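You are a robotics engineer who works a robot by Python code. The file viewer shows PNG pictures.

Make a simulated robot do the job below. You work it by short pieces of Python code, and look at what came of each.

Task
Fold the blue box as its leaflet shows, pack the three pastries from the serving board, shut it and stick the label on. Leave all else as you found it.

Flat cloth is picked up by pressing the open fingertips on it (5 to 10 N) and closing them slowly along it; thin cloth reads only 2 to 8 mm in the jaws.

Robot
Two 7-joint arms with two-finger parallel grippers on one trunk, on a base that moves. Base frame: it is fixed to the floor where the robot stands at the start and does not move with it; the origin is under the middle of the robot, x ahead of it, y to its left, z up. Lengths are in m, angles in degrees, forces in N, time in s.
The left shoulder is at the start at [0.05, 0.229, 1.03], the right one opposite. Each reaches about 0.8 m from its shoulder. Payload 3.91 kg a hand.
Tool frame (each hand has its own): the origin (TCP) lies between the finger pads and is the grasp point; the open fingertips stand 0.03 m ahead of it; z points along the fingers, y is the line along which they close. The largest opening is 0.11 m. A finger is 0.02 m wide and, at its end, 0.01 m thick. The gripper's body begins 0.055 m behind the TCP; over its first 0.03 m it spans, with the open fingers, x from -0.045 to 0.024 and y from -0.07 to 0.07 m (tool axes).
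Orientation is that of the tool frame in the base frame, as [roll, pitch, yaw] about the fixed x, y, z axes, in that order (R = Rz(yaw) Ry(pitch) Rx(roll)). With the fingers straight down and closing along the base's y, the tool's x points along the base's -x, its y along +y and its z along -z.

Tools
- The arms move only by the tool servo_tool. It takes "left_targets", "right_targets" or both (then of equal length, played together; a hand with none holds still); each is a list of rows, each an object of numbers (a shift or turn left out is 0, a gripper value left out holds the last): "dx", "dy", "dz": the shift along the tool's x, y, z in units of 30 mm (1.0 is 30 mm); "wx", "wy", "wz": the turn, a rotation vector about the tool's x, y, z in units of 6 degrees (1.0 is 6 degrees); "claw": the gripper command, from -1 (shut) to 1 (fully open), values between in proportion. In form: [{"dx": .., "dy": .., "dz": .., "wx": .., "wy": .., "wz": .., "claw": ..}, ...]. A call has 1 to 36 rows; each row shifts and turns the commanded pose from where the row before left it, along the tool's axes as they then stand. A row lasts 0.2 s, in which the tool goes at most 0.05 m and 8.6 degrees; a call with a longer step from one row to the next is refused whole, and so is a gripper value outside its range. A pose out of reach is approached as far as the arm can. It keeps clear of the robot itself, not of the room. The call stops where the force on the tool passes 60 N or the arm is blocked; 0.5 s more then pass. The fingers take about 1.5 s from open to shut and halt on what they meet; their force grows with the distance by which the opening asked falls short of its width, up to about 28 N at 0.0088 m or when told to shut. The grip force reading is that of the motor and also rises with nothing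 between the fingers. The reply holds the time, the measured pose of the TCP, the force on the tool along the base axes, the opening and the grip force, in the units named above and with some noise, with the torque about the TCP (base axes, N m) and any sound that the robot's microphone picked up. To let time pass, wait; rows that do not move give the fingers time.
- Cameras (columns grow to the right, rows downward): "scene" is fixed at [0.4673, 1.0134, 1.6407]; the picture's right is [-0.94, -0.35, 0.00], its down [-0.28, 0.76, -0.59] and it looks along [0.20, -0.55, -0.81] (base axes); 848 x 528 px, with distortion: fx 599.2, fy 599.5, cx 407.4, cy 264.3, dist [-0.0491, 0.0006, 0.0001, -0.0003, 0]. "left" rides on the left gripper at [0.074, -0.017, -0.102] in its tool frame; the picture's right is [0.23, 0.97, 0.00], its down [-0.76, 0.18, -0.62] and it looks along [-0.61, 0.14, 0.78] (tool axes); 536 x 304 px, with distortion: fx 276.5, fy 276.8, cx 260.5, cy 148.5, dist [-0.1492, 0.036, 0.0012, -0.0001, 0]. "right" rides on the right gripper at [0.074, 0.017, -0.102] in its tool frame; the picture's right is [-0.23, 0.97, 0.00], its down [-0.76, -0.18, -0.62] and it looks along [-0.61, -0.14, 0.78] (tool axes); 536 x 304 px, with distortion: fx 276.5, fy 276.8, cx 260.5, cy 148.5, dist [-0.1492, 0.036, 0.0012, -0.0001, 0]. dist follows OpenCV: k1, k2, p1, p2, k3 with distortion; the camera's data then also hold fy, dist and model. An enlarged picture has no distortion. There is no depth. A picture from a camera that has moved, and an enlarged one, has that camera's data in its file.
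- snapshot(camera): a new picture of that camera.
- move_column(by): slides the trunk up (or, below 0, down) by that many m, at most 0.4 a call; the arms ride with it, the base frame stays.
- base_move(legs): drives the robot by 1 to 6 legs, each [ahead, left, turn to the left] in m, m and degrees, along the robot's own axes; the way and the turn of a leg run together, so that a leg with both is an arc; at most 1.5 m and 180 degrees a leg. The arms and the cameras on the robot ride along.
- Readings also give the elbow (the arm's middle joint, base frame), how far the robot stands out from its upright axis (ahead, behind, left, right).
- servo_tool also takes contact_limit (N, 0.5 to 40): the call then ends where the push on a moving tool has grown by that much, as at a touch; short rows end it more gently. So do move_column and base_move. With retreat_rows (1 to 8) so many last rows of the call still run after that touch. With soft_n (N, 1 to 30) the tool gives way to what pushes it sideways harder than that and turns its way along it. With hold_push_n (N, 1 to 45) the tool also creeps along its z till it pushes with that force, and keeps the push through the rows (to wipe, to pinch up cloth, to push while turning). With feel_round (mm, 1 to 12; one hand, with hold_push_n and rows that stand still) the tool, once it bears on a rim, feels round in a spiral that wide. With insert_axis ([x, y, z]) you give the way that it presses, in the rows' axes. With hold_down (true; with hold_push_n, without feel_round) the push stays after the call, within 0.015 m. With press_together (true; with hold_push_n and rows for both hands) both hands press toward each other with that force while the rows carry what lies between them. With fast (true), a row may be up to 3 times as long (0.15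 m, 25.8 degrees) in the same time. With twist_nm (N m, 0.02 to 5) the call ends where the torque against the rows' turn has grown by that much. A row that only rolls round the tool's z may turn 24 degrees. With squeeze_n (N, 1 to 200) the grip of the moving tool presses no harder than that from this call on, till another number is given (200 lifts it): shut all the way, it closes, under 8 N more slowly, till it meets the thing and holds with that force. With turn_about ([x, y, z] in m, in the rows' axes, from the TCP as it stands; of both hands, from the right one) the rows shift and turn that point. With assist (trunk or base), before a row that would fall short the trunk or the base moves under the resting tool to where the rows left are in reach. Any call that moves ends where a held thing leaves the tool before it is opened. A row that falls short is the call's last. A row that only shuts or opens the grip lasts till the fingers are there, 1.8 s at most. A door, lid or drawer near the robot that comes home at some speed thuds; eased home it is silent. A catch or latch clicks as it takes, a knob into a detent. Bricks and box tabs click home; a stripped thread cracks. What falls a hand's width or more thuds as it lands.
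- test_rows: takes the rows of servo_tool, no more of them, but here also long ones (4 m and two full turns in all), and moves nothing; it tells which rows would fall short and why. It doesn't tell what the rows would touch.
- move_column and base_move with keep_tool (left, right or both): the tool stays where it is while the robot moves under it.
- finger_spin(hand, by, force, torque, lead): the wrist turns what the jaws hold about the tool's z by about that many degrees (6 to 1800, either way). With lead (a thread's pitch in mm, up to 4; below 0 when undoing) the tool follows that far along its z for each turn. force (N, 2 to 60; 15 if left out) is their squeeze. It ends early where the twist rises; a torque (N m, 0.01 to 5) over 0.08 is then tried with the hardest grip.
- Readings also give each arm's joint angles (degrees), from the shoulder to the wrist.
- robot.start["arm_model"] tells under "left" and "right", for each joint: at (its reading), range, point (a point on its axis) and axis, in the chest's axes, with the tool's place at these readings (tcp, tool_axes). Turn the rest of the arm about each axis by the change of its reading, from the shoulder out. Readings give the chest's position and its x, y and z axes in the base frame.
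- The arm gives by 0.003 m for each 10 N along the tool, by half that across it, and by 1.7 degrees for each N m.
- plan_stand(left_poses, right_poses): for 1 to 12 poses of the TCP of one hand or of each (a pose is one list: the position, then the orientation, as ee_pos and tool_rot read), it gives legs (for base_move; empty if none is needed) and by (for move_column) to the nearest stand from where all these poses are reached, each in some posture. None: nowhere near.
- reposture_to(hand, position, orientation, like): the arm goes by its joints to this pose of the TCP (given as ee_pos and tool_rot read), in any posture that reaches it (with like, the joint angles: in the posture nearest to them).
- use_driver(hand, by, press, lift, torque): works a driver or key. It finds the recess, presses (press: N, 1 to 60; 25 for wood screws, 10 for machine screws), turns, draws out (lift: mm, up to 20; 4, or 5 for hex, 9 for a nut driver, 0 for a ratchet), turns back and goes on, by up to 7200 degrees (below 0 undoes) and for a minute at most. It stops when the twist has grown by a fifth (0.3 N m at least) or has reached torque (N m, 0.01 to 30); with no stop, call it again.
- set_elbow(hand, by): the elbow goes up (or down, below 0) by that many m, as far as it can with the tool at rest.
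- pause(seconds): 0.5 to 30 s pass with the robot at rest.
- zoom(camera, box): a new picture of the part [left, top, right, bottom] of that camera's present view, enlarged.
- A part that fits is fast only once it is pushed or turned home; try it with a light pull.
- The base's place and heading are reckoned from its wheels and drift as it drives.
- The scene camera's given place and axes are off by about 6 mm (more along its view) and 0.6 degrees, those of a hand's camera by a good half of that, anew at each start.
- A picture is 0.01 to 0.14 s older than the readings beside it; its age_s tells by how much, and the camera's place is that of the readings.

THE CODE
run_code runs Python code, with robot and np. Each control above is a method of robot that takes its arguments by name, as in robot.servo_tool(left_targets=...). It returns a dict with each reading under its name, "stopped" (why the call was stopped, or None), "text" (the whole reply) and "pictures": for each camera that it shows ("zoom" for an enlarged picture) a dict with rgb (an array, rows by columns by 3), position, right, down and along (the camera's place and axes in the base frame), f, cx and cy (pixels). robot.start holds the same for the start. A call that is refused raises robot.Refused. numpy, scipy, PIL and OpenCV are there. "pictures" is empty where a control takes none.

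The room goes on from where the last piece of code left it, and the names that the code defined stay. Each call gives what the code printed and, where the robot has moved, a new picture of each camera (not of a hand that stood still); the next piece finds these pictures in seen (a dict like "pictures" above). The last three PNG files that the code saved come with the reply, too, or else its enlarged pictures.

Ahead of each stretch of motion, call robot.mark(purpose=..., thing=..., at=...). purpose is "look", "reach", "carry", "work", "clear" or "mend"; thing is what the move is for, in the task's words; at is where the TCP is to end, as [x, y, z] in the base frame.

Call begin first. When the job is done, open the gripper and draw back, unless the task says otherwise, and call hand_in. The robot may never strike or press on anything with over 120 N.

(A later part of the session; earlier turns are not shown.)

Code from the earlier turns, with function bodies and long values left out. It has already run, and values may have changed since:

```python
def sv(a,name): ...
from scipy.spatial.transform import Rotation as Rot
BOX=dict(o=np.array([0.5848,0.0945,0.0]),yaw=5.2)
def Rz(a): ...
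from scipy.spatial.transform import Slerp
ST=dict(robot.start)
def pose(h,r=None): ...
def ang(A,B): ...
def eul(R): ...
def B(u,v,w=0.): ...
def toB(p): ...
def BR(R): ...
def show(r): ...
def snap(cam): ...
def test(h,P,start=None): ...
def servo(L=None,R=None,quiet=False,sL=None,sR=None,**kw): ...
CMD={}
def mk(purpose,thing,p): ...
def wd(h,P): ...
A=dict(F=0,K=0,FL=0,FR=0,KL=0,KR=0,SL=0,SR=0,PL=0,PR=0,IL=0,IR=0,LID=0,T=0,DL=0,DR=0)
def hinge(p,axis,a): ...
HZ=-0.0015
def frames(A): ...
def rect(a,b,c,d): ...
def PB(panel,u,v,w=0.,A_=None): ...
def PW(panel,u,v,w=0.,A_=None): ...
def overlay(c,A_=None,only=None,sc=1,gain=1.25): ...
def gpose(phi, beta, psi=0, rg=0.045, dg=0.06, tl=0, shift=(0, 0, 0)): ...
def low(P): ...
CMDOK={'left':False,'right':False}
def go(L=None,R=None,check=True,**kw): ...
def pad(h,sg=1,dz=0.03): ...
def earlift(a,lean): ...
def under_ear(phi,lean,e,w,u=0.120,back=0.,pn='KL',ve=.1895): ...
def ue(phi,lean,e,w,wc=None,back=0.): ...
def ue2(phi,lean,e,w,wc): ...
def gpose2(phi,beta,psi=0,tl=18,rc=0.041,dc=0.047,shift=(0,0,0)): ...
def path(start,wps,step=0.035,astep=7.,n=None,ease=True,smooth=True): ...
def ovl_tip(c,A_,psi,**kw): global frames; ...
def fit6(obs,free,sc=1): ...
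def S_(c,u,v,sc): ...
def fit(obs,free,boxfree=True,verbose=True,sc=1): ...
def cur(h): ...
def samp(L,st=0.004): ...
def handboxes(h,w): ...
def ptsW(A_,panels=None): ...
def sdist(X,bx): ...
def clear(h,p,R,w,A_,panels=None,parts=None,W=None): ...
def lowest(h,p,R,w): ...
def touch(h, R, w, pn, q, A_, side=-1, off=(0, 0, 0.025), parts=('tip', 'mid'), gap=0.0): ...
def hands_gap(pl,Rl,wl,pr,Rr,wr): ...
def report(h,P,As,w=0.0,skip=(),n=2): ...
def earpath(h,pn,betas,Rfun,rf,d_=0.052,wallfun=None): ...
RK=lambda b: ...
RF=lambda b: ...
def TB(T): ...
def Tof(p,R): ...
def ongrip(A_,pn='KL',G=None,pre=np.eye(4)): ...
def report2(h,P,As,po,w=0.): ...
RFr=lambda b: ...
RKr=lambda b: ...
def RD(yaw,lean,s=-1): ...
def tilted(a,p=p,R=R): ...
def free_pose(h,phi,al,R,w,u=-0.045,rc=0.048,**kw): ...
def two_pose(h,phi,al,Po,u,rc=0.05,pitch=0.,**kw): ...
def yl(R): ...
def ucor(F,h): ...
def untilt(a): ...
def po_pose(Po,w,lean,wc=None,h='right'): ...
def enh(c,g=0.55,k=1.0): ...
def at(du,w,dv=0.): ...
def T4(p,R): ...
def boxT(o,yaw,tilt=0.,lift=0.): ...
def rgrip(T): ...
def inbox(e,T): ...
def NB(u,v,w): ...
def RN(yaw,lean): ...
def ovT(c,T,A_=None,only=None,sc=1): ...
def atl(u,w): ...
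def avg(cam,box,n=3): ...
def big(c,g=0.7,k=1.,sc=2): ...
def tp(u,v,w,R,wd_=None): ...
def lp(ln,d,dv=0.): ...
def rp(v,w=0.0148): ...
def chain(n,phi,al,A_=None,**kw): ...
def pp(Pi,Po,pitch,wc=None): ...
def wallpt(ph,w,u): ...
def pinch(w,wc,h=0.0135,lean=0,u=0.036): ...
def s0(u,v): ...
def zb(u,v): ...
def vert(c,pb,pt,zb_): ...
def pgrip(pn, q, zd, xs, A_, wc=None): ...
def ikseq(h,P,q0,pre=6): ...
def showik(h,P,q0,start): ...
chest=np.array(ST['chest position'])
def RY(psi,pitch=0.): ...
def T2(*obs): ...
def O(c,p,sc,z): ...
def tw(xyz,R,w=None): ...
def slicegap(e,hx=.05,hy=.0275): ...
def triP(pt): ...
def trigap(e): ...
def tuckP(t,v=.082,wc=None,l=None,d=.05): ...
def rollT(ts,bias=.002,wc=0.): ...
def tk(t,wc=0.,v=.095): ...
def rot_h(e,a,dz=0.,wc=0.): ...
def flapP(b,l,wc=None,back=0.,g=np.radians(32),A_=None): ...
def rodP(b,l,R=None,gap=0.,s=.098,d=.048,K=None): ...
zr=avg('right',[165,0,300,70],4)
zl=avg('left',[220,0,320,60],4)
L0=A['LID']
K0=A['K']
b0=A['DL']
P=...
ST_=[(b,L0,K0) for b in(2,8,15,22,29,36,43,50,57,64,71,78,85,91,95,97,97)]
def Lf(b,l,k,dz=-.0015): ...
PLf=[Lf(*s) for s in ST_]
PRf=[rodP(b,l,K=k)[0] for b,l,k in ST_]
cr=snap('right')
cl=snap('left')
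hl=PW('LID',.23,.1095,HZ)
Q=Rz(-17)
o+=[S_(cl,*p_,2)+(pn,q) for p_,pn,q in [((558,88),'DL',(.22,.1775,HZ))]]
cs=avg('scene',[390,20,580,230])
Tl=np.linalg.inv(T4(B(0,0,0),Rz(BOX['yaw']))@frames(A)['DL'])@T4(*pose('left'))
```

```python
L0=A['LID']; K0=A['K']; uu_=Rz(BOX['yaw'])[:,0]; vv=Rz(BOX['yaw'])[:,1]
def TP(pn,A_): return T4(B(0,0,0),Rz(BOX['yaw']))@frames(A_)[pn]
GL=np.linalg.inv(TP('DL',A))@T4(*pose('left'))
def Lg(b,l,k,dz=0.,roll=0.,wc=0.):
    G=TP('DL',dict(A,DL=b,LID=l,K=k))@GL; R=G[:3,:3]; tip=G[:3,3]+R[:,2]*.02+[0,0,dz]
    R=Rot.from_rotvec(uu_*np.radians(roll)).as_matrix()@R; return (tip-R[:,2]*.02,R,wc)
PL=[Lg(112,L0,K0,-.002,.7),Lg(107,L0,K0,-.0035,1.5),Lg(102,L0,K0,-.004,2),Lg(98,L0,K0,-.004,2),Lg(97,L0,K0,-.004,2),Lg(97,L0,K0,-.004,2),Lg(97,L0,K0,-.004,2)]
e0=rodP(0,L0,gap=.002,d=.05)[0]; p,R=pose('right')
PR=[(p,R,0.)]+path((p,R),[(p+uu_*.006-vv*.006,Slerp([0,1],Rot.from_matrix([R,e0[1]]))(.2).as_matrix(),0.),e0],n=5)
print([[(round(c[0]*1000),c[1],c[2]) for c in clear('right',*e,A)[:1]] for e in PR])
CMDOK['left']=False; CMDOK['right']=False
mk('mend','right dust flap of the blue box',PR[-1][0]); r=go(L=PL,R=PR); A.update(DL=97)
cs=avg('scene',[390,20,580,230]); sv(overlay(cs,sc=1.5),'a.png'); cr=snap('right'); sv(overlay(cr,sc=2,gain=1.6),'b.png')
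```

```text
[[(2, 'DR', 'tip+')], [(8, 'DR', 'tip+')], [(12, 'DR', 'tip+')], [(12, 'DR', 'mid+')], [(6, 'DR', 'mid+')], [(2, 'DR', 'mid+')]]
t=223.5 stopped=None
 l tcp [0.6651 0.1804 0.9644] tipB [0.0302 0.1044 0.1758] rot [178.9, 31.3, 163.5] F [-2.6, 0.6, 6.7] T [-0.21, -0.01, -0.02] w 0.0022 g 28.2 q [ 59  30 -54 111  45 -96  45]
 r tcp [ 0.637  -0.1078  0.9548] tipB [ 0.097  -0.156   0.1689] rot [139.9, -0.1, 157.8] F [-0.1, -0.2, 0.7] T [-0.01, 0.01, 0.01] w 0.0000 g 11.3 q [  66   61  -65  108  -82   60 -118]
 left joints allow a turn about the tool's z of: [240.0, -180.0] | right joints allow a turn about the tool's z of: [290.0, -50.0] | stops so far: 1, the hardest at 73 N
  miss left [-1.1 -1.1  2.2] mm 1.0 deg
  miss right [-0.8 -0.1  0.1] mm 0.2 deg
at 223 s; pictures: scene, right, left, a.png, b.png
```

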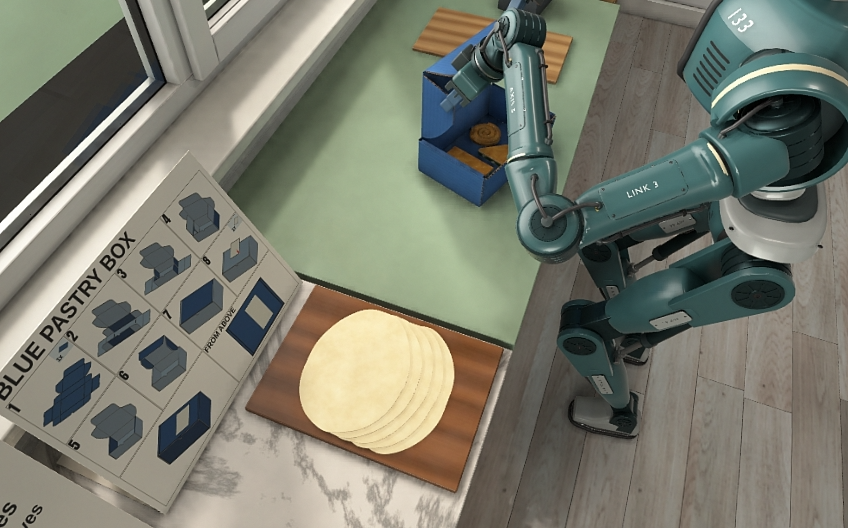

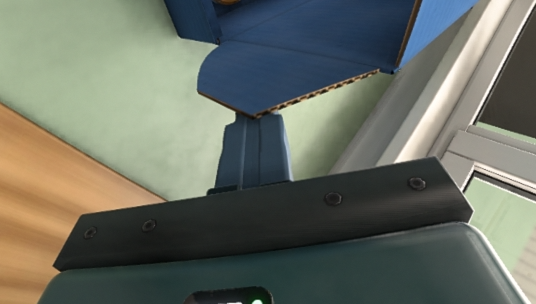

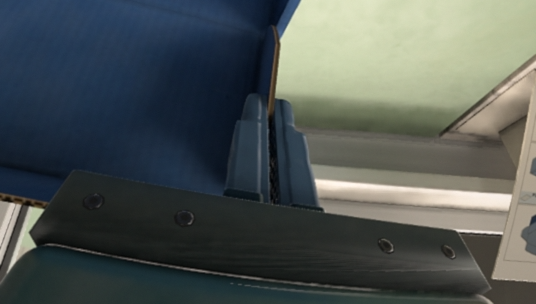

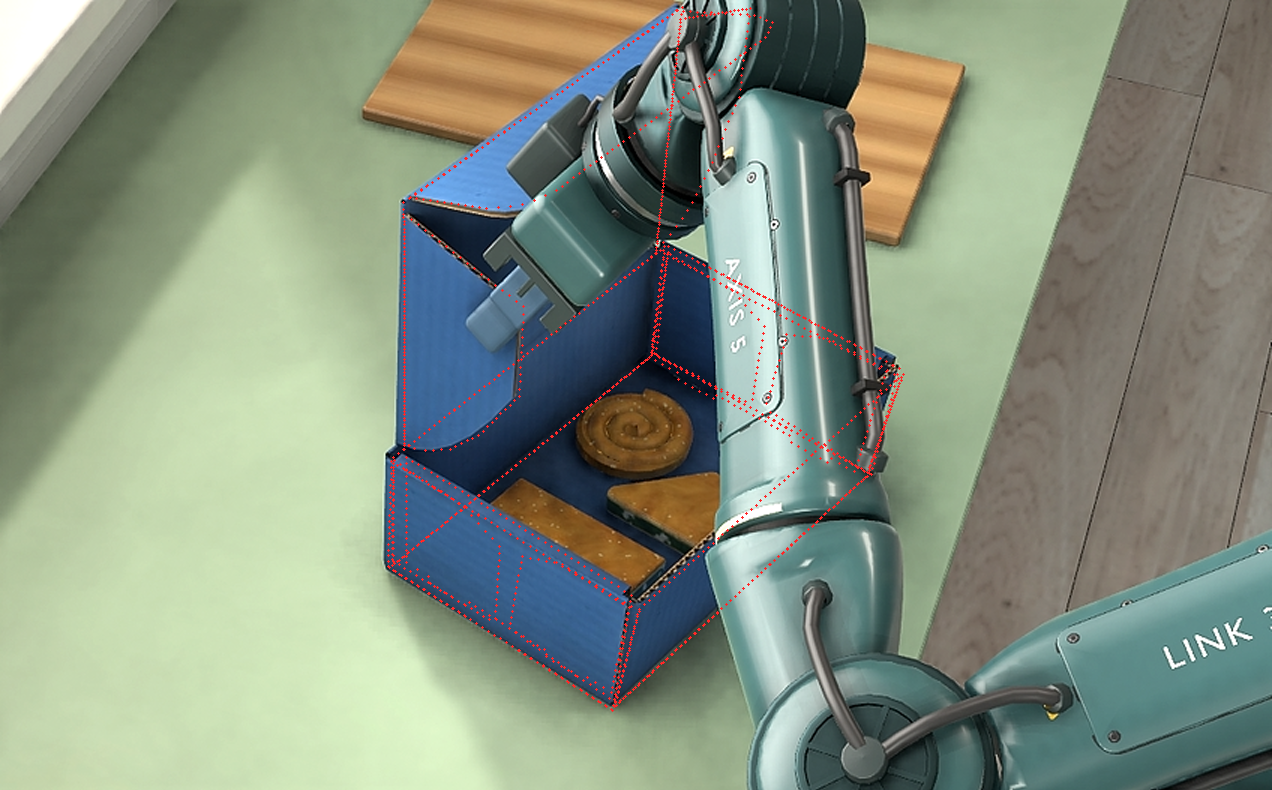

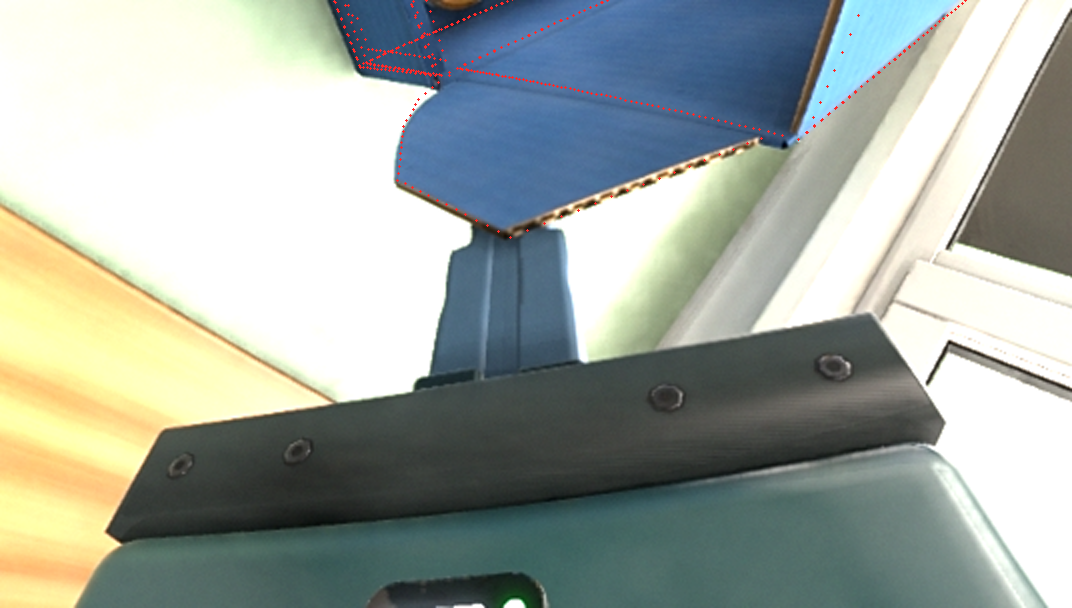

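```python
bs=(0,4,11,19,27,35,43,51,59,67,75,83,90,95,97,97)
PR=[rodP(b,L0,d=.05)[0] for b in bs]
PL=[Lg(97,L0,K0,-.004,2.6),Lg(97,L0,K0,-.004,3)]
CMDOK['left']=True; CMDOK['right']=False
mk('work','right dust flap of the blue box',PR[-1][0]); r=servo(L=PL,R=PR,sL=CMD['left'],sR=pose('right')); A.update(DR=97)
cs=avg('scene',[390,20,580,230]); sv(overlay(cs,sc=1.5),'a.png'); cr=snap('right'); sv(overlay(cr,sc=2,gain=1.6),'b.png')
```

```text
t=226.7 stopped=None
 l tcp [0.6655 0.179  0.9649] tipB [0.031  0.1037 0.1763] rot [177.8, 31.3, 163.1] F [-0.3, 0.3, 6.1] T [-0.39, -0.11, -0.02] w 0.0018 g 28.0 q [ 60  30 -54 111  45 -96  45]
 r tcp [ 0.5933 -0.0438  0.9582] tipB [ 0.0324 -0.1132  0.1722] rot [140.0, -0.2, 157.8] F [0.1, -1.6, 0.5] T [0.02, -0.04, -0.01] w 0.0000 g 10.6 q [  68   58  -69  119  -92   58 -101]
 left joints allow a turn about the tool's z of: [240.0, -180.0] | right joints allow a turn about the tool's z of: [270.0, -70.0] | stops so far: 1, the hardest at 73 N
  miss left [-0.6 -2.2  2.7] mm 1.0 deg
  miss right [ 0.  -1.2  0.9] mm 0.2 deg
at 227 s; pictures: scene, right, a.png, b.png
```

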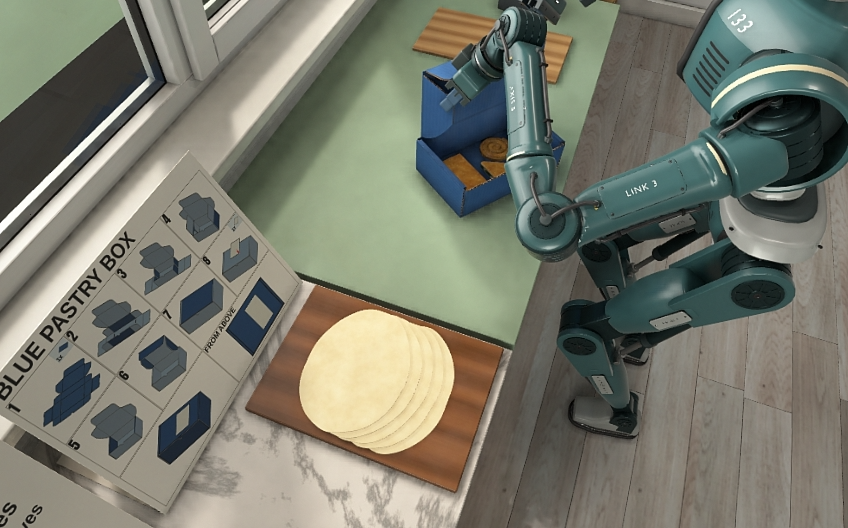

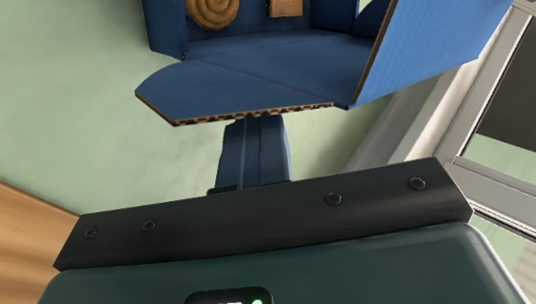

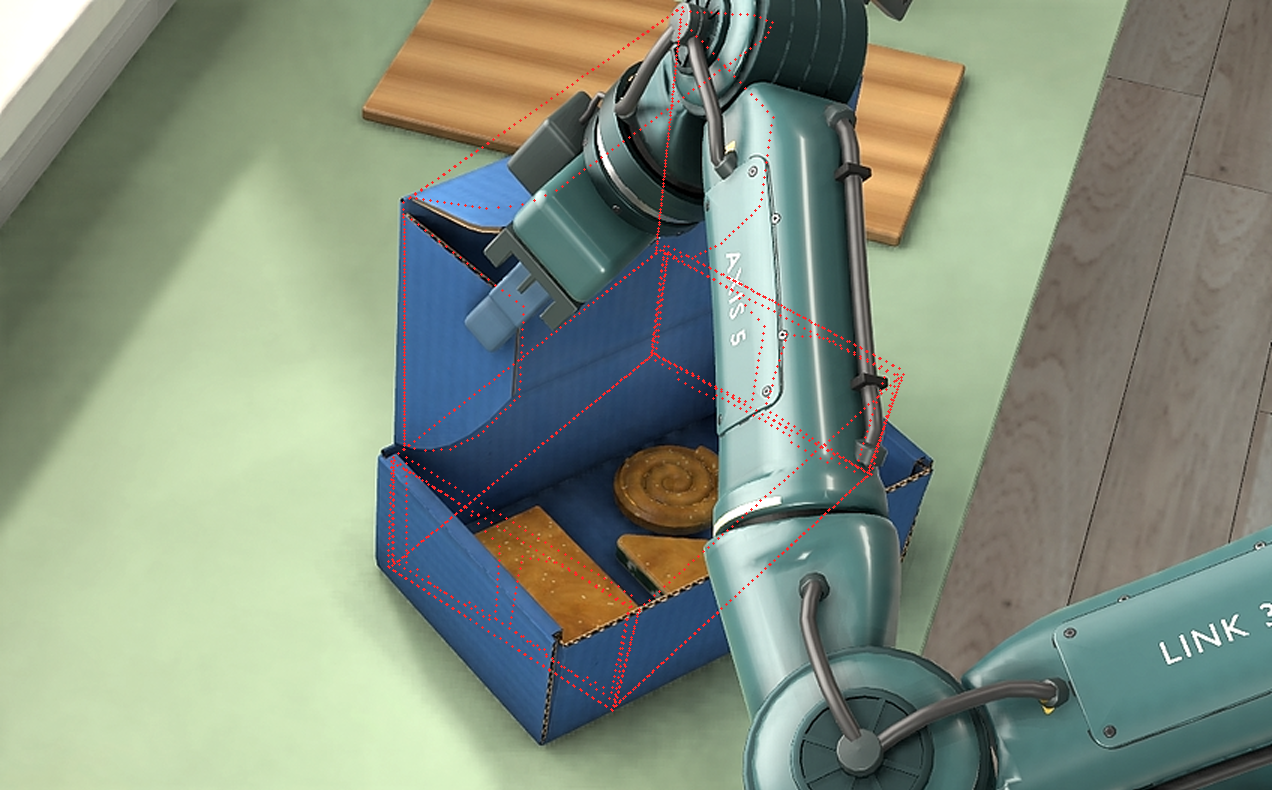

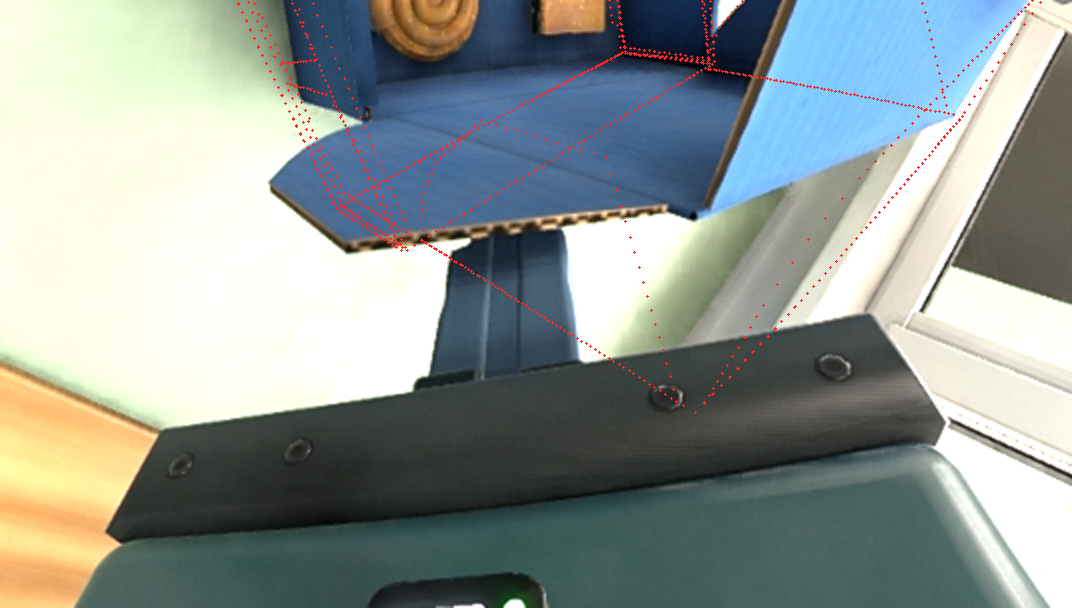

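```python
import linecache, re
for k in ST:
    if k not in('text','pictures'): print(k,ST[k])
hL=PW('LID',.23,.1095,HZ); print(hL)
d=-16.
BOX['o']=np.r_[(Rz(d)@(BOX['o']-[hL[0],hL[1],0])+[hL[0],hL[1],0])[:2],0]; BOX['yaw']+=d
A.update(DR=0,DL=113)
cs=avg('scene',[370,0,610,240],3); cr=snap('right'); cl=snap('left')
print(cs['rgb'].shape)
sv(overlay(cs,only=['base','F','K','LID','T','DL','DR'],sc=1.5),'o1.png'); sv(overlay(cr,only=['base','F','K','LID','T','DL','DR'],sc=2),'o2.png'); sv(overlay(cl,only=['base','F','K','LID','T','DL','DR'],sc=2),'o3.png')
```

```text
stopped None
clock 226.7
left_ee_pos [0.6655, 0.179, 0.9649]
left_tool_rot [177.8, 31.3, 163.1]
left_ft_force [-0.3, 0.3, 6.1]
left_torque [-0.39, -0.11, -0.02]
left_width 0.0018
left_grasp_force 28.0
left_joint angles [59.7, 29.6, -54.2, 110.8, 44.9, -96.3, 44.6]
left_elbow [0.4523, 0.4467, 1.0026]
right_ee_pos [0.5933, -0.0438, 0.9582]
right_tool_rot [140.0, -0.2, 157.8]
right_ft_force [0.1, -1.6, 0.5]
right_torque [0.02, -0.04, -0.01]
right_width 0.0
right_grasp_force 10.6
right_joint angles [67.8, 57.7, -69.2, 119.1, -92.3, 57.7, -100.7]
right_elbow [0.3761, -0.401, 1.0681]
trunk travel left (down, up) [-0.352, 0.151]
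robot x, y, heading [0.1586, 0.0813, -0.0]
stands out [0.536, 0.295, 0.438, 0.548]
chest position [0.1555, 0.0802, 1.1314]
chest axes [[1.0, -0.0009, 0.0005], [0.0009, 1.0, 0.0001], [-0.0005, -0.0001, 1.0]]
arm_model {'left': {'at': [87.37, 51.42, -62.82, 92.6, 89.41, -115.17, 40.65], 'range': [[-66.0, 170.0], [-23.0, 147.0], [-147.0, 147.0], [2.0, 144.0], [-164.0, 164.0], [-115.0, 115.0], [-172.0, 172.0]], 'point': [[0.05, 0.1646, 0.0], [0.05, 0.229, 0.0], [0.1079, 0.3017, -0.0027], [0.2574, 0.4603, -0.0004], [0.3364, 0.4188, 0.0402], [0.4765, 0.2985, 0.127], [0.4765, 0.2985, 0.072]], 'axis': [[0.0, -1.0, 0.0], [0.0459, 0.0, 0.9989], [-0.6229, -0.7818, 0.0286], [0.3159, -0.2849, -0.905], [-0.6867, 0.5896, -0.4253], [-0.6514, -0.7587, 0.0001], [0.0, 0.0001, 1.0]], 'slides': [False, False, False, False, False, False, False], 'tcp': [0.4765, 0.2985, -0.063], 'tool_axes': [[-1.0, 0.0, 0.0], [0.0, 1.0, -0.0001], [0.0, -0.0001, -1.0]]}, 'right': {'at': [89.8, 35.97, -66.1, 110.84, -81.25, 112.22, -103.43], 'range': [[-66.0, 170.0], [-23.0, 147.0], [-147.0, 147.0], [2.0, 144.0], [-164.0, 164.0], [-115.0, 115.0], [-172.0, 172.0]], 'point': [[0.05, -0.1646, 0.0], [0.05, -0.229, 0.0], [0.1253, -0.2836, -0.0003], [0.3117, -0.3963, 0.0072], [0.3513, -0.3156, 0.0463], [0.3952, -0.1319, 0.1234], [0.3952, -0.1319, 0.0684]], 'axis': [[0.0, -1.0, 0.0], [-0.0035, 0.0, -1.0], [0.8093, -0.5874, -0.0028], [-0.2348, -0.3279, 0.9151], [0.2152, 0.9005, 0.3779], [-0.9726, 0.2325, -0.0001], [0.0001, -0.0002, -1.0]], 'slides': [False, False, False, False, False, False, False], 'tcp': [0.3952, -0.1319, -0.0666], 'tool_axes': [[-1.0, 0.0003, -0.0001], [0.0003, 1.0, -0.0002], [0.0001, -0.0002, -1.0]]}}
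last {'stopped': None, 'text': "clock: 226.7\nleft_ee_pos: [0.6655, 0.179, 0.9649]\nleft_tool_rot: [177.8, 31.3, 163.1]\nleft_ft_force: [-0.3, 0.3, 6.1]\nleft_torque: [-0.39, -0.11, -0.02]\nleft_width: 0.0018\nleft_grasp_force: 28.0\nleft_joint angles: [59.7, 29.6, -54.2, 110.8, 44.9, -96.3, 44.6]\nleft_elbow: [0.4523, 0.4467, 1.0026]\nright_ee_pos: [0.5933, -0.0438, 0.9582]\nright_tool_rot: [140.0, -0.2, 157.8]\nright_ft_force: [0.1, -1.6, 0.5]\nright_torque: [0.02, -0.04, -0.01]\nright_width: 0.0\nright_grasp_force: 10.6\nright_joint angles: [67.8, 57.7, -69.2, 119.1, -92.3, 57.7, -100.7]\nright_elbow: [0.3761, -0.401, 1.0681]\nleft joints allow a turn about the tool's z of: [240.0, -180.0]\nright joints allow a turn about the tool's z of: [270.0, -70.0]\ntrunk travel left (down, up): [-0.352, 0.151]\nrobot x, y, heading: [0.1586, 0.0813, -0.0]\nstands out: [0.536, 0.295, 0.438, 0.548]\nchest position: [0.1555, 0.0802, 1.1314]\nchest axes: [[1.0, -0.0009, 0.0005], [0.0009, 1.0, 0.0001], [-0.0005, -0.0001, 1.0]]\nstops so far: 1, the hardest at 73 N", 'clock': 226.7, 'left_ee_pos': [0.6655, 0.179, 0.9649], 'left_tool_rot': [177.8, 31.3, 163.1], 'left_ft_force': [-0.3, 0.3, 6.1], 'left_torque': [-0.39, -0.11, -0.02], 'left_width': 0.0018, 'left_grasp_force': 28.0, 'left_joint angles': [59.7, 29.6, -54.2, 110.8, 44.9, -96.3, 44.6], 'left_elbow': [0.4523, 0.4467, 1.0026], 'right_ee_pos': [0.5933, -0.0438, 0.9582], 'right_tool_rot': [140.0, -0.2, 157.8], 'right_ft_force': [0.1, -1.6, 0.5], 'right_torque': [0.02, -0.04, -0.01], 'right_width': 0.0, 'right_grasp_force': 10.6, 'right_joint angles': [67.8, 57.7, -69.2, 119.1, -92.3, 57.7, -100.7], 'right_elbow': [0.3761, -0.401, 1.0681], "left joints allow a turn about the tool's z of": [240.0, -180.0], "right joints allow a turn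 about the tool's z of": [270.0, -70.0], 'trunk travel left (down, up)': [-0.352, 0.151], 'robot x, y, heading': [0.1586, 0.0813, -0.0], 'stands out': [0.536, 0.295, 0.438, 0.548], 'chest position': [0.1555, 0.0802, 1.1314], 'chest axes': [[1.0, -0.0009, 0.0005], [0.0009, 1.0, 0.0001], [-0.0005, -0.0001, 1.0]], 'stops so far': '1, the hardest at 73 N', 'pictures': {}}
left joints allow a turn about the tool's z of [240.0, -180.0]
right joints allow a turn about the tool's z of [270.0, -70.0]
left_mean force [-0.08, -0.21, 0.5]
right_mean force [-0.15, -0.17, -0.23]
right_still pressing with 10
stopped in row 6 (left hand) the force on the tool changed by as much as was asked; the commanded pose now lies on the row's line, as far along as the tool got
left_still pressing with 14
heard click, click
stops so far 1, the hardest at 73 N
stopped in row 8 (left hand) the force on the tool passed its limit at 73 N (the readings are from after the stop); the commanded pose is now the measured one
stopped in row 5 (right hand) the force on the tool changed by as much as was asked; the commanded pose now lies on the row's line, as far along as the tool got
[0.7303 0.1618 0.9144]
(527, 848, 3)
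at 227 s; pictures: o1.png, o2.png, o3.png
```

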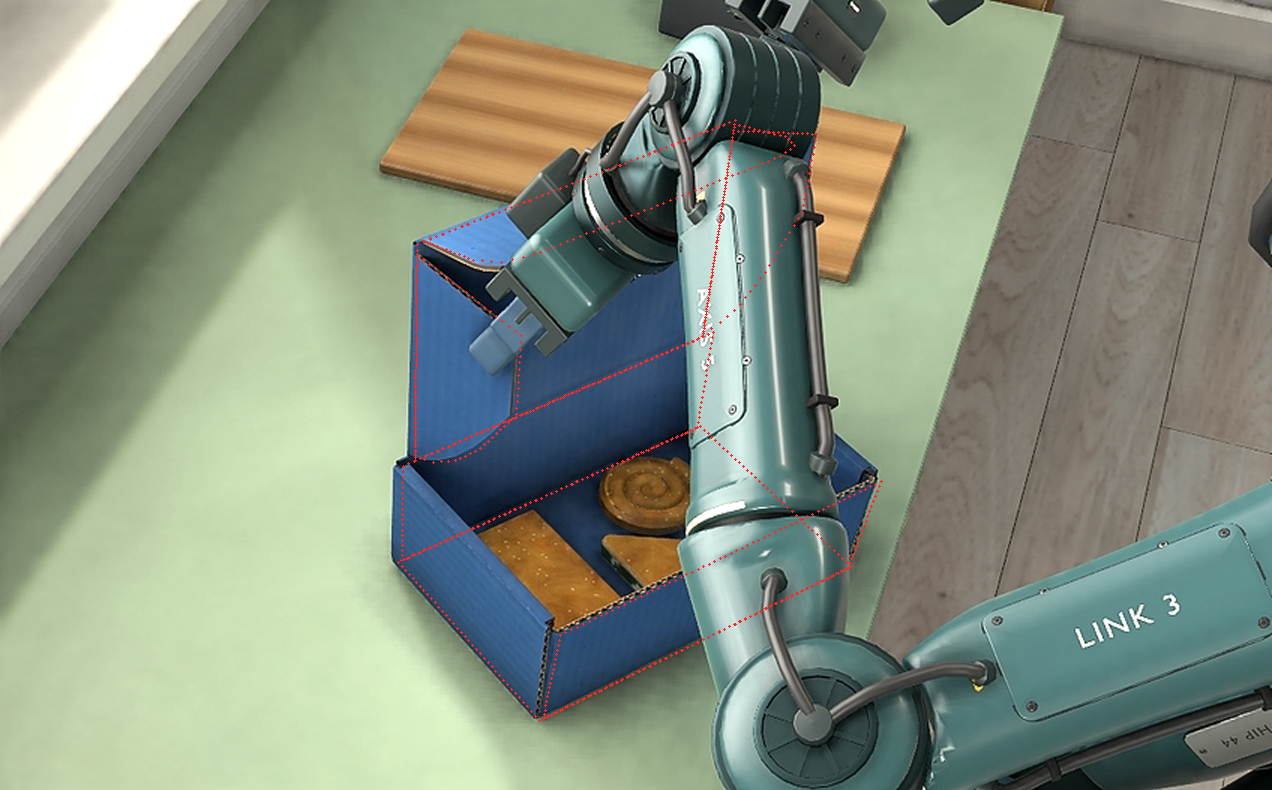

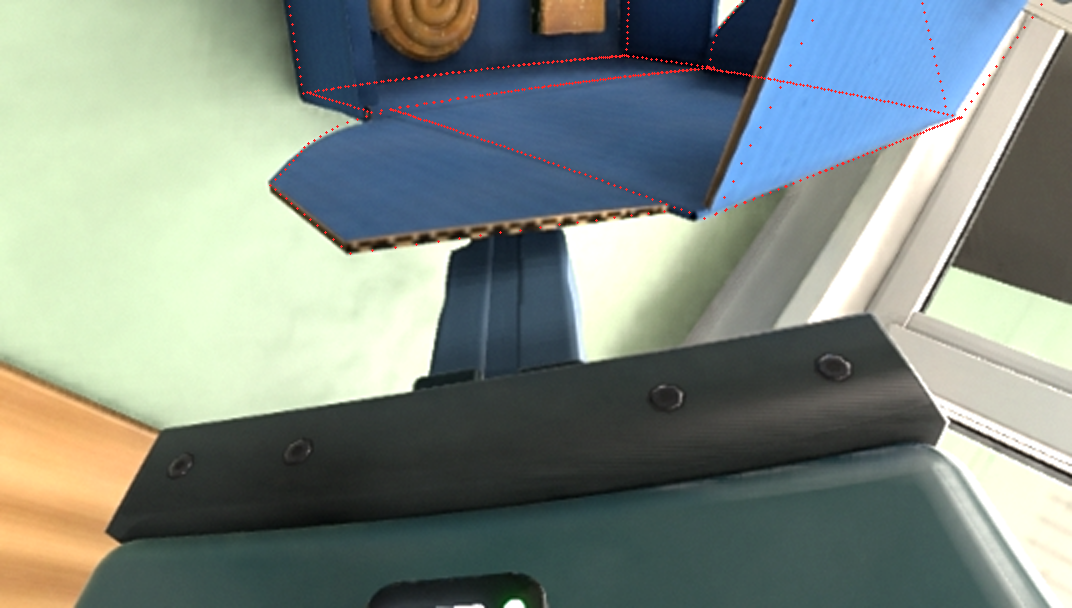

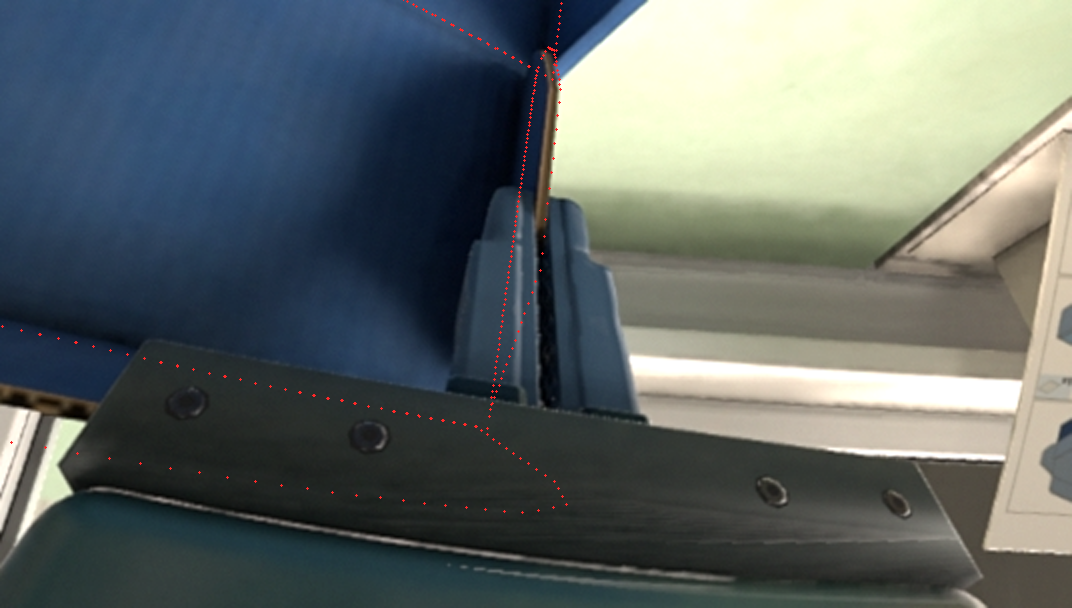

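```python
obs=[(cs,((540+.5)/1.5-.5,(720+.5)/1.5-.5),'base',(-.078,.1215,0)),(cs,((394+.5)/1.5-.5,(560+.5)/1.5-.5),'base',(.078,.122,0)),(cs,((877+.5)/1.5-.5,(474+.5)/1.5-.5),'F',(-.154,-.118,HZ)),(cs,((415+.5)/1.5-.5,(243+.5)/1.5-.5),'LID',(.3045,.1095,HZ))]
for px,pn,q in [((348,248),'DR',(.273,-.1775,HZ)),((271,185),'DR',(.22,-.1775,HZ)),((696,216),'LID',(.3045,-.1095,HZ)),((303,100),'base',(.078,-.122,0)),((368,114),'K',(.1545,-.118,HZ)),((958,117),'LID',(.3045,.1095,HZ))]:
    obs.append((cr,((px[0]+.5)/2-.5,(px[1]+.5)/2-.5),pn,q))
fit(obs,['LID','DR'])
print('hinge L',PW('LID',.23,.1095,HZ),'R',PW('LID',.23,-.1095,HZ))
for u,v in((-.077,-.1205),(-.077,.1205),(.077,-.1205),(.077,.1205)): print(B(u,v,0).round(3))
print(GL.round(4)); print(L0,K0,chest)
# left hand relative to DL
for dl in (110,112,114,116):
    G=np.linalg.inv(TP('DL',dict(A,DL=dl)))@T4(*pose('left')); print(dl,G[:3,3].round(4),G[:3,2].round(3),G[:3,1].round(3))
```

```text
box [0.599  0.1253 0.    ] -37.85 {'LID': -0.5, 'DR': 1.8} res mm [-0.6 -0.6  0.3 -0.6  1.4  3.3  0.8  0.3  0.5  0.4 -0.1 -0.4  1.9  1.4 -0.6 -0.6  1.8  1.   1.9 -0. ]
hinge L [0.7308 0.1615 0.9144] R [ 0.5964 -0.0114  0.9144]
[0.464 0.077 0.763]
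[0.612 0.268 0.763]
[ 0.586 -0.017  0.763]
[0.734 0.173 0.763]
[[-0.5406 -0.0102 -0.8412  0.2791]
 [ 0.8413 -0.0103 -0.5405  0.1785]
 [-0.0031 -0.9999  0.0141 -0.0047]
 [ 0.      0.      0.      1.    ]]
-0.7912951546591022 88.47021021635655 [0.1538 0.0801 1.1352]
110 [0.2782 0.1787 0.0013] [-0.836 -0.547 -0.037] [ 0.019  0.037 -0.999]
112 [ 0.2782  0.1787 -0.0011] [-0.836 -0.548 -0.018] [ 0.019  0.003 -1.   ]
114 [ 0.2782  0.1787 -0.0035] [-0.836 -0.548  0.002] [ 0.019 -0.032 -0.999]
116 [ 0.2782  0.1786 -0.0059] [-0.836 -0.548  0.021] [ 0.019 -0.067 -0.998]
at 227 s; pictures: none, as the robot has not moved
```

```python
A['DL']=113.
BOX0=dict(o=BOX['o'].copy(),yaw=float(BOX['yaw'])); A0=dict(A)
hL0=PW('LID',.23,.1095,HZ)
def setbox(yaw,dxy=(0,0)):
    d=yaw-BOX0['yaw']; h=np.r_[hL0[:2],0]
    BOX['o']=Rz(d)@(BOX0['o']-h)+h+np.r_[dxy,0]; BOX['yaw']=yaw
def rflap(b,l,g,wc=None,back=0.,s=.2545,d=.1615):
    g=np.radians(g); return pgrip('DR',(s+back*np.cos(g),-(d+back*np.sin(g))),(-np.cos(g),np.sin(g)),-1,dict(A,DR=b,LID=l),wc)
p,R,_=rflap(1.8,-.5,32); print(p,R.round(2))
p,R,_=pgrip('DR',(.2545,-.1615),(-np.cos(.56),np.sin(.56)),-1,dict(A)); print(p,R.round(2))
```

```text
[ 0.5545 -0.0646  0.9642] [[ 0.56  0.77  0.31]
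 [ 0.64 -0.64  0.43]
 [ 0.53 -0.04 -0.85]]
[ 0.5546 -0.0647  0.9642] [[ 0.56  0.77  0.31]
 [ 0.64 -0.64  0.43]
 [ 0.53 -0.04 -0.85]]
at 227 s; pictures: none, as the robot has not moved
```

```python
chest=np.array(ST['chest position'])
GL2=np.linalg.inv(TP('DL',dict(A,DL=113)))@T4(*pose('left'))
def Lh(b,l,G=None,wc=None):
    M=TP('DL',dict(A,DL=b,LID=l))@(GL if G is None else G); return (M[:3,3],M[:3,:3],wc)
def seqs(yawE,g,dxy=(0,0),tip=38,n1=8,n2=5):
    SL=[];SR=[];AA=[]
    for t in np.linspace(0,1,n1):
        yw=BOX0['yaw']+(yawE-BOX0['yaw'])*t; setbox(yw,np.array(dxy)*t)
        bl=113+(97-113)*t; br=2+95*t
        SL.append(Lh(bl,-.5)); SR.append(rflap(br,-.5,g)); AA.append((yw,np.array(dxy)*t,dict(A,DL=bl,DR=br)))
    for t in np.linspace(0,1,n2+1)[1:]:
        l=-.5+tip*t; SL.append(Lh(97,l)); SR.append(rflap(97,l,g)); AA.append((yawE,np.array(dxy),dict(A,DL=97,DR=97,LID=l)))
    setbox(BOX0['yaw']); return SL,SR,AA
qL=np.array(ST['left_joint angles']); qR=np.array(ST['right_joint angles'])
for yawE,g,dxy in((-20,32,(0,0)),(-10,32,(0,0)),(-5,32,(0,0.0)),(-10,32,(0,.03))):
    SL,SR,AA=seqs(yawE,g,dxy)
    print('== yaw',yawE,'g',g,dxy)
    # approach seeds
    pre=path(pose('right'),[rflap(2,-.5,g,back=.08),SR[0]],ease=False)
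    a=ikseq('right',pre+SR,qR)[len(pre):]; b=ikseq('left',SL,qL)
    for i in(0,3,7,10,12):
        print(i,'R',a[i][0].round().astype(int),round(a[i][1],1),round(a[i][2],1),wd('right',[SR[i]]),'L',b[i][0].round().astype(int),round(b[i][1],1),wd('left',[SL[i]]),hands_gap(SL[i][0],SL[i][1],.002,SR[i][0],SR[i][1],.002))
```

```text
== yaw -20 g 32 (0, 0)
0 R [  71   62  -71  131 -103   67   19] 0.0 0.0 [0.289] L [ 59  30 -53 110  46 -96  45] 0.0 [0.381] (np.float64(0.177), 'cam')
3 R [  73   49  -73  135 -122   87   65] 0.0 0.0 [0.269] L [ 59  30 -53 110  46 -96  46] 0.0 [0.381] (np.float64(0.144), 'rail')
7 R [  76   25  -75  116 -128  114  106] 0.0 0.0 [0.356] L [ 59  29 -53 110  46 -97  47] 0.0 [0.381] (np.float64(0.068), 'rail')
10 R [  89   15 -107  126 -138  115  136] 0.0 0.0 [0.313] L [ 41  42 -56 130  18 -76  57] 0.0 [0.295] (np.float64(0.068), 'rail')
12 R [  98   -5 -130  123 -133  115  163] 0.0 0.0 [0.326] L [ 25  47 -57 131 -11 -59  68] 0.0 [0.288] (np.float64(0.068), 'rail')
== yaw -10 g 32 (0, 0)
0 R [  71   62  -71  131 -103   67   19] 0.0 0.0 [0.289] L [ 59  30 -53 110  46 -96  45] 0.0 [0.381] (np.float64(0.177), 'cam')
3 R [  73   53  -72  132 -119   82   56] 0.0 0.0 [0.284] L [ 60  28 -54 110  44 -99  50] 0.0 [0.382] (np.float64(0.144), 'rail')
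7 R [  77   31  -75  115 -128  104   91] 0.0 0.0 [0.363] L [  60   25  -55  109   40 -102   57] 0.0 [0.385] (np.float64(0.068), 'rail')
10 R [  72   30  -91  130 -160  110  107] 0.0 0.0 [0.296] L [ 47  35 -64 129  10 -89  69] 0.0 [0.301] (np.float64(0.068), 'rail')
12 R [  88   17 -125  129 -164  114  138] 0.0 0.0 [0.299] L [ 36  39 -72 130 -19 -78  79] 0.0 [0.294] (np.float64(0.068), 'rail')
== yaw -5 g 32 (0, 0.0)
0 R [  71   62  -71  131 -103   67   19] 0.0 0.0 [0.289] L [ 59  30 -53 110  46 -96  45] 0.0 [0.381] (np.float64(0.177), 'cam')
3 R [  73   54  -72  130 -117   79   52] 0.0 0.0 [0.292] L [  60   27  -54  110   42 -100   53] 0.0 [0.382] (np.float64(0.144), 'rail')
7 R [  77   34  -75  113 -128   99   83] 0.0 0.0 [0.371] L [  61   22  -56  108   38 -105   62] 0.0 [0.39] (np.float64(0.068), 'rail')
10 R [  70   36  -89  130 -161  102   99] 0.0 0.0 [0.295] L [ 49  31 -67 127   8 -95  74] 0.0 [0.309] (np.float64(0.068), 'rail')
12 R [  97   17 -134  130 -164  103  143] 0.0 0.0 [0.293] L [ 42  35 -78 128 -20 -88  84] 0.0 [0.303] (np.float64(0.068), 'rail')
== yaw -10 g 32 (0, 0.03)
0 R [  71   62  -71  131 -103   67   19] 0.0 0.0 [0.289] L [ 59  30 -53 110  46 -96  45] 0.0 [0.381] (np.float64(0.177), 'cam')
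3 R [  73   50  -72  132 -120   83   58] 0.0 0.0 [0.286] L [ 59  30 -53 111  44 -98  49] 0.0 [0.378] (np.float64(0.144), 'rail')
7 R [  77   26  -76  112 -129  106   93] 0.0 0.0 [0.376] L [  59   30  -53  112   42 -101   55] 0.0 [0.376] (np.float64(0.068), 'rail')
10 R [  73   24  -93  126 -158  112  109] 0.0 0.0 [0.313] L [ 43  41 -60 131  12 -86  67] 0.0 [0.29] (np.float64(0.068), 'rail')
12 R [  87   12 -123  125 -161  115  138] 0.0 0.0 [0.317] L [ 31  45 -66 132 -18 -73  78] 0.0 [0.284] (np.float64(0.068), 'rail')
at 227 s; pictures: none, as the robot has not moved
```

```python
for yawE,g,dxy in((0,32,(0,0)),(0,32,(.03,0)),(0,32,(.03,-.02)),(-3,30,(.04,0)),(0,30,(.06,0))):
    SL,SR,AA=seqs(yawE,g,dxy,tip=35)
    print('== yaw',yawE,'g',g,dxy)
    pre=path(pose('right'),[rflap(2,-.5,g,back=.08),SR[0]],ease=False)
    a=ikseq('right',pre+SR,qR)[len(pre):]; b=ikseq('left',SL,qL)
    for i in(7,10,12):
        print(i,'R',a[i][0].round().astype(int),round(a[i][1],1),round(a[i][2],1),wd('right',[SR[i]]),'L',b[i][0].round().astype(int),round(b[i][1],1),wd('left',[SL[i]]))
setbox(0)
for g in(28,30,32):
  for l in(-.5,35):
    A_=dict(A,DL=97,DR=97,LID=l); p,R,_=rflap(97,l,g)
    for w in(.002,.02): print(g,l,w,[c for c in clear('right',p,R,w,A_) if c[1]!='DR'][:3])
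p,R,_=Lh(97,35)
for w in(.002,.02): print('L',w,[c for c in clear('left',p,R,w,dict(A,DL=97,DR=97,LID=35)) if c[1]!='DL'][:3],lowest('left',p,R,w))
setbox(BOX0['yaw'])
```

```text
== yaw 0 g 32 (0, 0)
7 R [  77   35  -75  110 -127   94   76] 0.0 0.0 [0.383] L [  61   20  -56  107   36 -108   67] 0.0 [0.396]
10 R [  69   40  -84  128 -159   93   91] 0.0 0.0 [0.303] L [  53   27  -69  124    9 -102   78] 0.0 [0.323]
12 R [ 107   19 -141  131 -164   90  144] 0.0 0.0 [0.29] L [ 47  29 -81 126 -14 -97  86] 0.0 [0.313]
== yaw 0 g 32 (0.03, 0)
7 R [  78   33  -75  103 -127   92   72] 0.0 0.0 [0.411] L [  63   19  -56  100   36 -104   63] 0.0 [0.424]
10 R [  70   39  -83  122 -157   89   88] 0.0 0.0 [0.331] L [ 53  26 -67 118  10 -97  76] 0.0 [0.349]
12 R [ 107   21 -140  126 -164   84  141] 0.0 0.0 [0.314] L [ 47  29 -77 121 -12 -92  84] 0.0 [0.336]
== yaw 0 g 32 (0.03, -0.02)
7 R [  78   37  -74  104 -126   91   70] 0.0 0.0 [0.406] L [  64   15  -57   98   35 -105   65] 0.0 [0.432]
10 R [  68   43  -82  124 -157   87   86] 0.0 0.0 [0.324] L [ 55  22 -69 116  10 -98  77] 0.0 [0.358]
12 R [ 112   19 -147  127 -164   81  147] 0.4 0.4 [0.308] L [ 49  25 -79 119 -12 -94  86] 0.0 [0.346]
== yaw -3 g 30 (0.04, 0)
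7 R [  79   32  -76  101 -125   93   74] 0.0 0.0 [0.42] L [  63   19  -56   98   37 -102   59] 0.0 [0.429]
10 R [  72   37  -84  120 -154   92   91] 0.0 0.0 [0.338] L [ 52  28 -65 117  12 -93  72] 0.0 [0.351]
12 R [  96   28 -126  124 -164   89  128] 0.0 0.0 [0.32] L [ 45  31 -74 121 -11 -86  81] 0.0 [0.336]
== yaw 0 g 30 (0.06, 0)
7 R [  80   30  -76   94 -124   89   67] 0.0 0.0 [0.447] L [  65   17  -56   92   36 -101   60] 0.0 [0.452]
10 R [  71   38  -82  115 -153   85   85] 0.0 0.0 [0.361] L [ 54  25 -66 112  11 -93  73] 0.0 [0.375]
12 R [ 102   27 -132  120 -164   79  130] 0.1 0.1 [0.339] L [ 48  28 -74 116 -11 -88  83] 0.0 [0.359]
28 -0.5 0.002 [(np.float64(0.0028), 'T', 'fb-'), (np.float64(0.0086), 'T', 'rail'), (np.float64(0.009), 'T', 'mid-')]
28 -0.5 0.02 [(np.float64(0.0019), 'T', 'fb-'), (np.float64(0.0086), 'T', 'rail'), (np.float64(0.0087), 'T', 'mid-')]
28 35 0.002 [(np.float64(0.0028), 'T', 'fb-'), (np.float64(0.0086), 'T', 'rail'), (np.float64(0.009), 'T', 'mid-')]
28 35 0.02 [(np.float64(0.0019), 'T', 'fb-'), (np.float64(0.0086), 'T', 'rail'), (np.float64(0.0087), 'T', 'mid-')]
30 -0.5 0.002 [(np.float64(0.0054), 'T', 'fb-'), (np.float64(0.0091), 'T', 'rail'), (np.float64(0.0107), 'T', 'mid-')]
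30 -0.5 0.02 [(np.float64(0.0044), 'T', 'fb-'), (np.float64(0.0091), 'T', 'rail'), (np.float64(0.0101), 'T', 'mid-')]
30 35 0.002 [(np.float64(0.0054), 'T', 'fb-'), (np.float64(0.0091), 'T', 'rail'), (np.float64(0.0107), 'T', 'mid-')]
30 35 0.02 [(np.float64(0.0044), 'T', 'fb-'), (np.float64(0.0091), 'T', 'rail'), (np.float64(0.0101), 'T', 'mid-')]
32 -0.5 0.002 [(np.float64(0.0079), 'T', 'fb-'), (np.float64(0.0096), 'T', 'rail'), (np.float64(0.0125), 'T', 'mid-')]
32 -0.5 0.02 [(np.float64(0.0069), 'T', 'fb-'), (np.float64(0.0096), 'T', 'rail'), (np.float64(0.0117), 'T', 'mid-')]
32 35 0.002 [(np.float64(0.0079), 'T', 'fb-'), (np.float64(0.0096), 'T', 'rail'), (np.float64(0.0125), 'T', 'mid-')]
32 35 0.02 [(np.float64(0.0069), 'T', 'fb-'), (np.float64(0.0096), 'T', 'rail'), (np.float64(0.0117), 'T', 'mid-')]
L 0.002 [(np.float64(0.0102), 'T', 'fb-'), (np.float64(0.0111), 'T', 'rail'), (np.float64(0.0149), 'T', 'mid-')] (np.float64(0.09304163917059372), 'cam')
L 0.02 [(np.float64(0.0093), 'T', 'fb-'), (np.float64(0.0111), 'T', 'rail'), (np.float64(0.0134), 'T', 'mid-')] (np.float64(0.09304163917059372), 'cam')
at 227 s; pictures: none, as the robot has not moved
```

```python
setbox(BOX0['yaw']); A.update(A0)
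CMDOK['right']=False
p0,R0=pose('right'); ub=BR(np.eye(3))[:,0]
pg,Rg,_=rflap(1.8,-.5,32)
sl=Slerp([0,1],Rot.from_matrix([R0,Rg])); print('turn',ang(R0,Rg))
def at(tip,t,w): 
    R=sl(t).as_matrix(); return (tip-R[:,2]*.0298,R,w)
tip0=p0+R0[:,2]*.0298; tipg=pg+Rg[:,2]*.0298
W=[at(tip0-R0[:,2]*.025+ub*.010,.2,0.),at(tip0-R0[:,2]*.062+ub*.012,.55,0.012),at(tipg-Rg[:,2]*.048,.9,.03),at(tipg-Rg[:,2]*.025,1,.03),(pg,Rg,.03)]
PR=path((p0,R0),W,step=.02,astep=8)
for e in PR: print(toB(e[0]+e[1][:,2]*.03).round(3),e[2],clear('right',e[0],e[1],e[2],A)[:2])
SL,SR,AA=seqs(0,32,(.03,0),tip=39,n1=6,n2=6)
test('right',PR+SR[1:],(p0,R0)); test('left',SL[1:],pose('left'))
```

```text
turn 105.70150873194589
[ 0.097 -0.122  0.176] 0.0 [(np.float64(0.0025), 'DR', 'tip+'), (np.float64(0.0044), 'DR', 'tip-')]
[ 0.103 -0.128  0.183] 0.0 [(np.float64(0.009), 'DR', 'tip+'), (np.float64(0.0096), 'DR', 'tip-')]
[ 0.108 -0.133  0.19 ] 0.0 [(np.float64(0.0132), 'DR', 'tip-'), (np.float64(0.0142), 'DR', 'tip+')]
[ 0.112 -0.138  0.197] 0.012 [(np.float64(0.0146), 'DR', 'tip-'), (np.float64(0.0167), 'DR', 'mid-')]
[ 0.115 -0.144  0.205] 0.012 [(np.float64(0.0161), 'DR', 'tip-'), (np.float64(0.0226), 'DR', 'mid-')]
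[ 0.117 -0.149  0.213] 0.012 [(np.float64(0.0178), 'DR', 'tip-'), (np.float64(0.0293), 'DR', 'tip+')]
[ 0.118 -0.154  0.218] 0.012 [(np.float64(0.0209), 'DR', 'tip-'), (np.float64(0.0342), 'DR', 'tip+')]
[ 0.117 -0.157  0.22 ] 0.03 [(np.float64(0.0167), 'DR', 'tip-'), (np.float64(0.0345), 'DR', 'mid-')]
[ 0.111 -0.162  0.219] 0.03 [(np.float64(0.0158), 'DR', 'tip-'), (np.float64(0.0341), 'DR', 'mid-')]
[ 0.102 -0.17   0.219] 0.03 [(np.float64(0.0149), 'DR', 'tip-'), (np.float64(0.0354), 'DR', 'tip+')]
[ 0.091 -0.178  0.218] 0.03 [(np.float64(0.019), 'DR', 'tip-'), (np.float64(0.0313), 'DR', 'tip+')]
[ 0.084 -0.185  0.217] 0.03 [(np.float64(0.0246), 'DR', 'tip-'), (np.float64(0.0282), 'DR', 'tip+')]
[ 0.082 -0.186  0.215] 0.03 [(np.float64(0.0249), 'DR', 'tip-'), (np.float64(0.0254), 'DR', 'tip+')]
[ 0.081 -0.176  0.2  ] 0.03 [(np.float64(0.014), 'DR', 'tip+'), (np.float64(0.014), 'DR', 'tip-')]
[ 0.081 -0.166  0.183] 0.03 [(np.float64(0.0134), 'DR', 'tip+'), (np.float64(0.0136), 'DR', 'tip-')]
[ 0.081 -0.161  0.176] 0.03 [(np.float64(0.0134), 'DR', 'mid+'), (np.float64(0.0134), 'DR', 'tip+')]
right 27 every row is in reach
left 11 every row is in reach
at 227 s; pictures: scene
```

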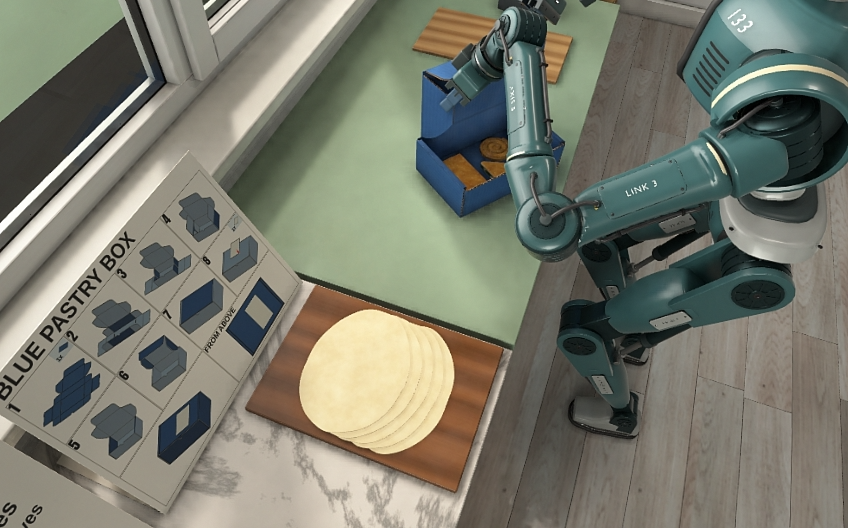

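```python
pc,Rc=CMD['left']; tipc=pc+Rc[:,2]*.02+[0,0,.004]; Rn=Rot.from_rotvec(uu_*np.radians(-3)).as_matrix()@Rc
Ln=(tipc-Rn[:,2]*.02,Rn,0.)
print(Ln[0],eul(Rn), np.linalg.norm(pc-pose('left')[0]))
CMDOK['left']=True
PL=path(CMD['left'],[Ln],n=4)
mk('reach','right dust flap of the blue box',pg)
r=servo(L=PL,R=PR,sL=CMD['left'],sR=pose('right'),squeeze_n=200)
CMDOK['left']=CMDOK['right']=r['stopped'] is None
cr=snap('right'); cs=avg('scene',[370,0,610,240],2)
sv(overlay(cr,only=['base','K','LID','T','DR'],sc=2),'o1.png'); sv(overlay(cs,only=['base','F','K','LID','T','DL','DR'],sc=1.5),'o2.png')
```

```text
[0.6664 0.1821 0.9663] [-179.6237   30.4208  164.5477] 0.0035301403674974506
t=230.3 stopped=None
 l tcp [0.667  0.1811 0.965 ] tipB [0.0336 0.0914 0.1762] rot [-179.8, 30.5, 164.1] F [-0.1, 0.6, 0.2] T [0.24, -0.2, -0.06] w 0.0018 g 27.9 q [ 59  30 -53 110  46 -96  44]
 r tcp [ 0.5549 -0.063   0.9644] tipB [ 0.0805 -0.1598  0.176 ] rot [-178.1, -32.1, 49.2] F [0.0, -0.4, 0.4] T [-0.02, -0.03, 0.01] w 0.0301 g 0.1 q [  69   61  -68  131 -104   68   19]
 left joints allow a turn about the tool's z of: [230.0, -180.0] | right joints allow a turn about the tool's z of: [150.0, -190.0] | stops so far: 1, the hardest at 73 N
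  miss left [ 0.6 -1.  -1.3] mm 0.4 deg
  miss right [0.4 1.6 0.2] mm 0.5 deg
at 230 s; pictures: scene, right, o1.png, o2.png
```

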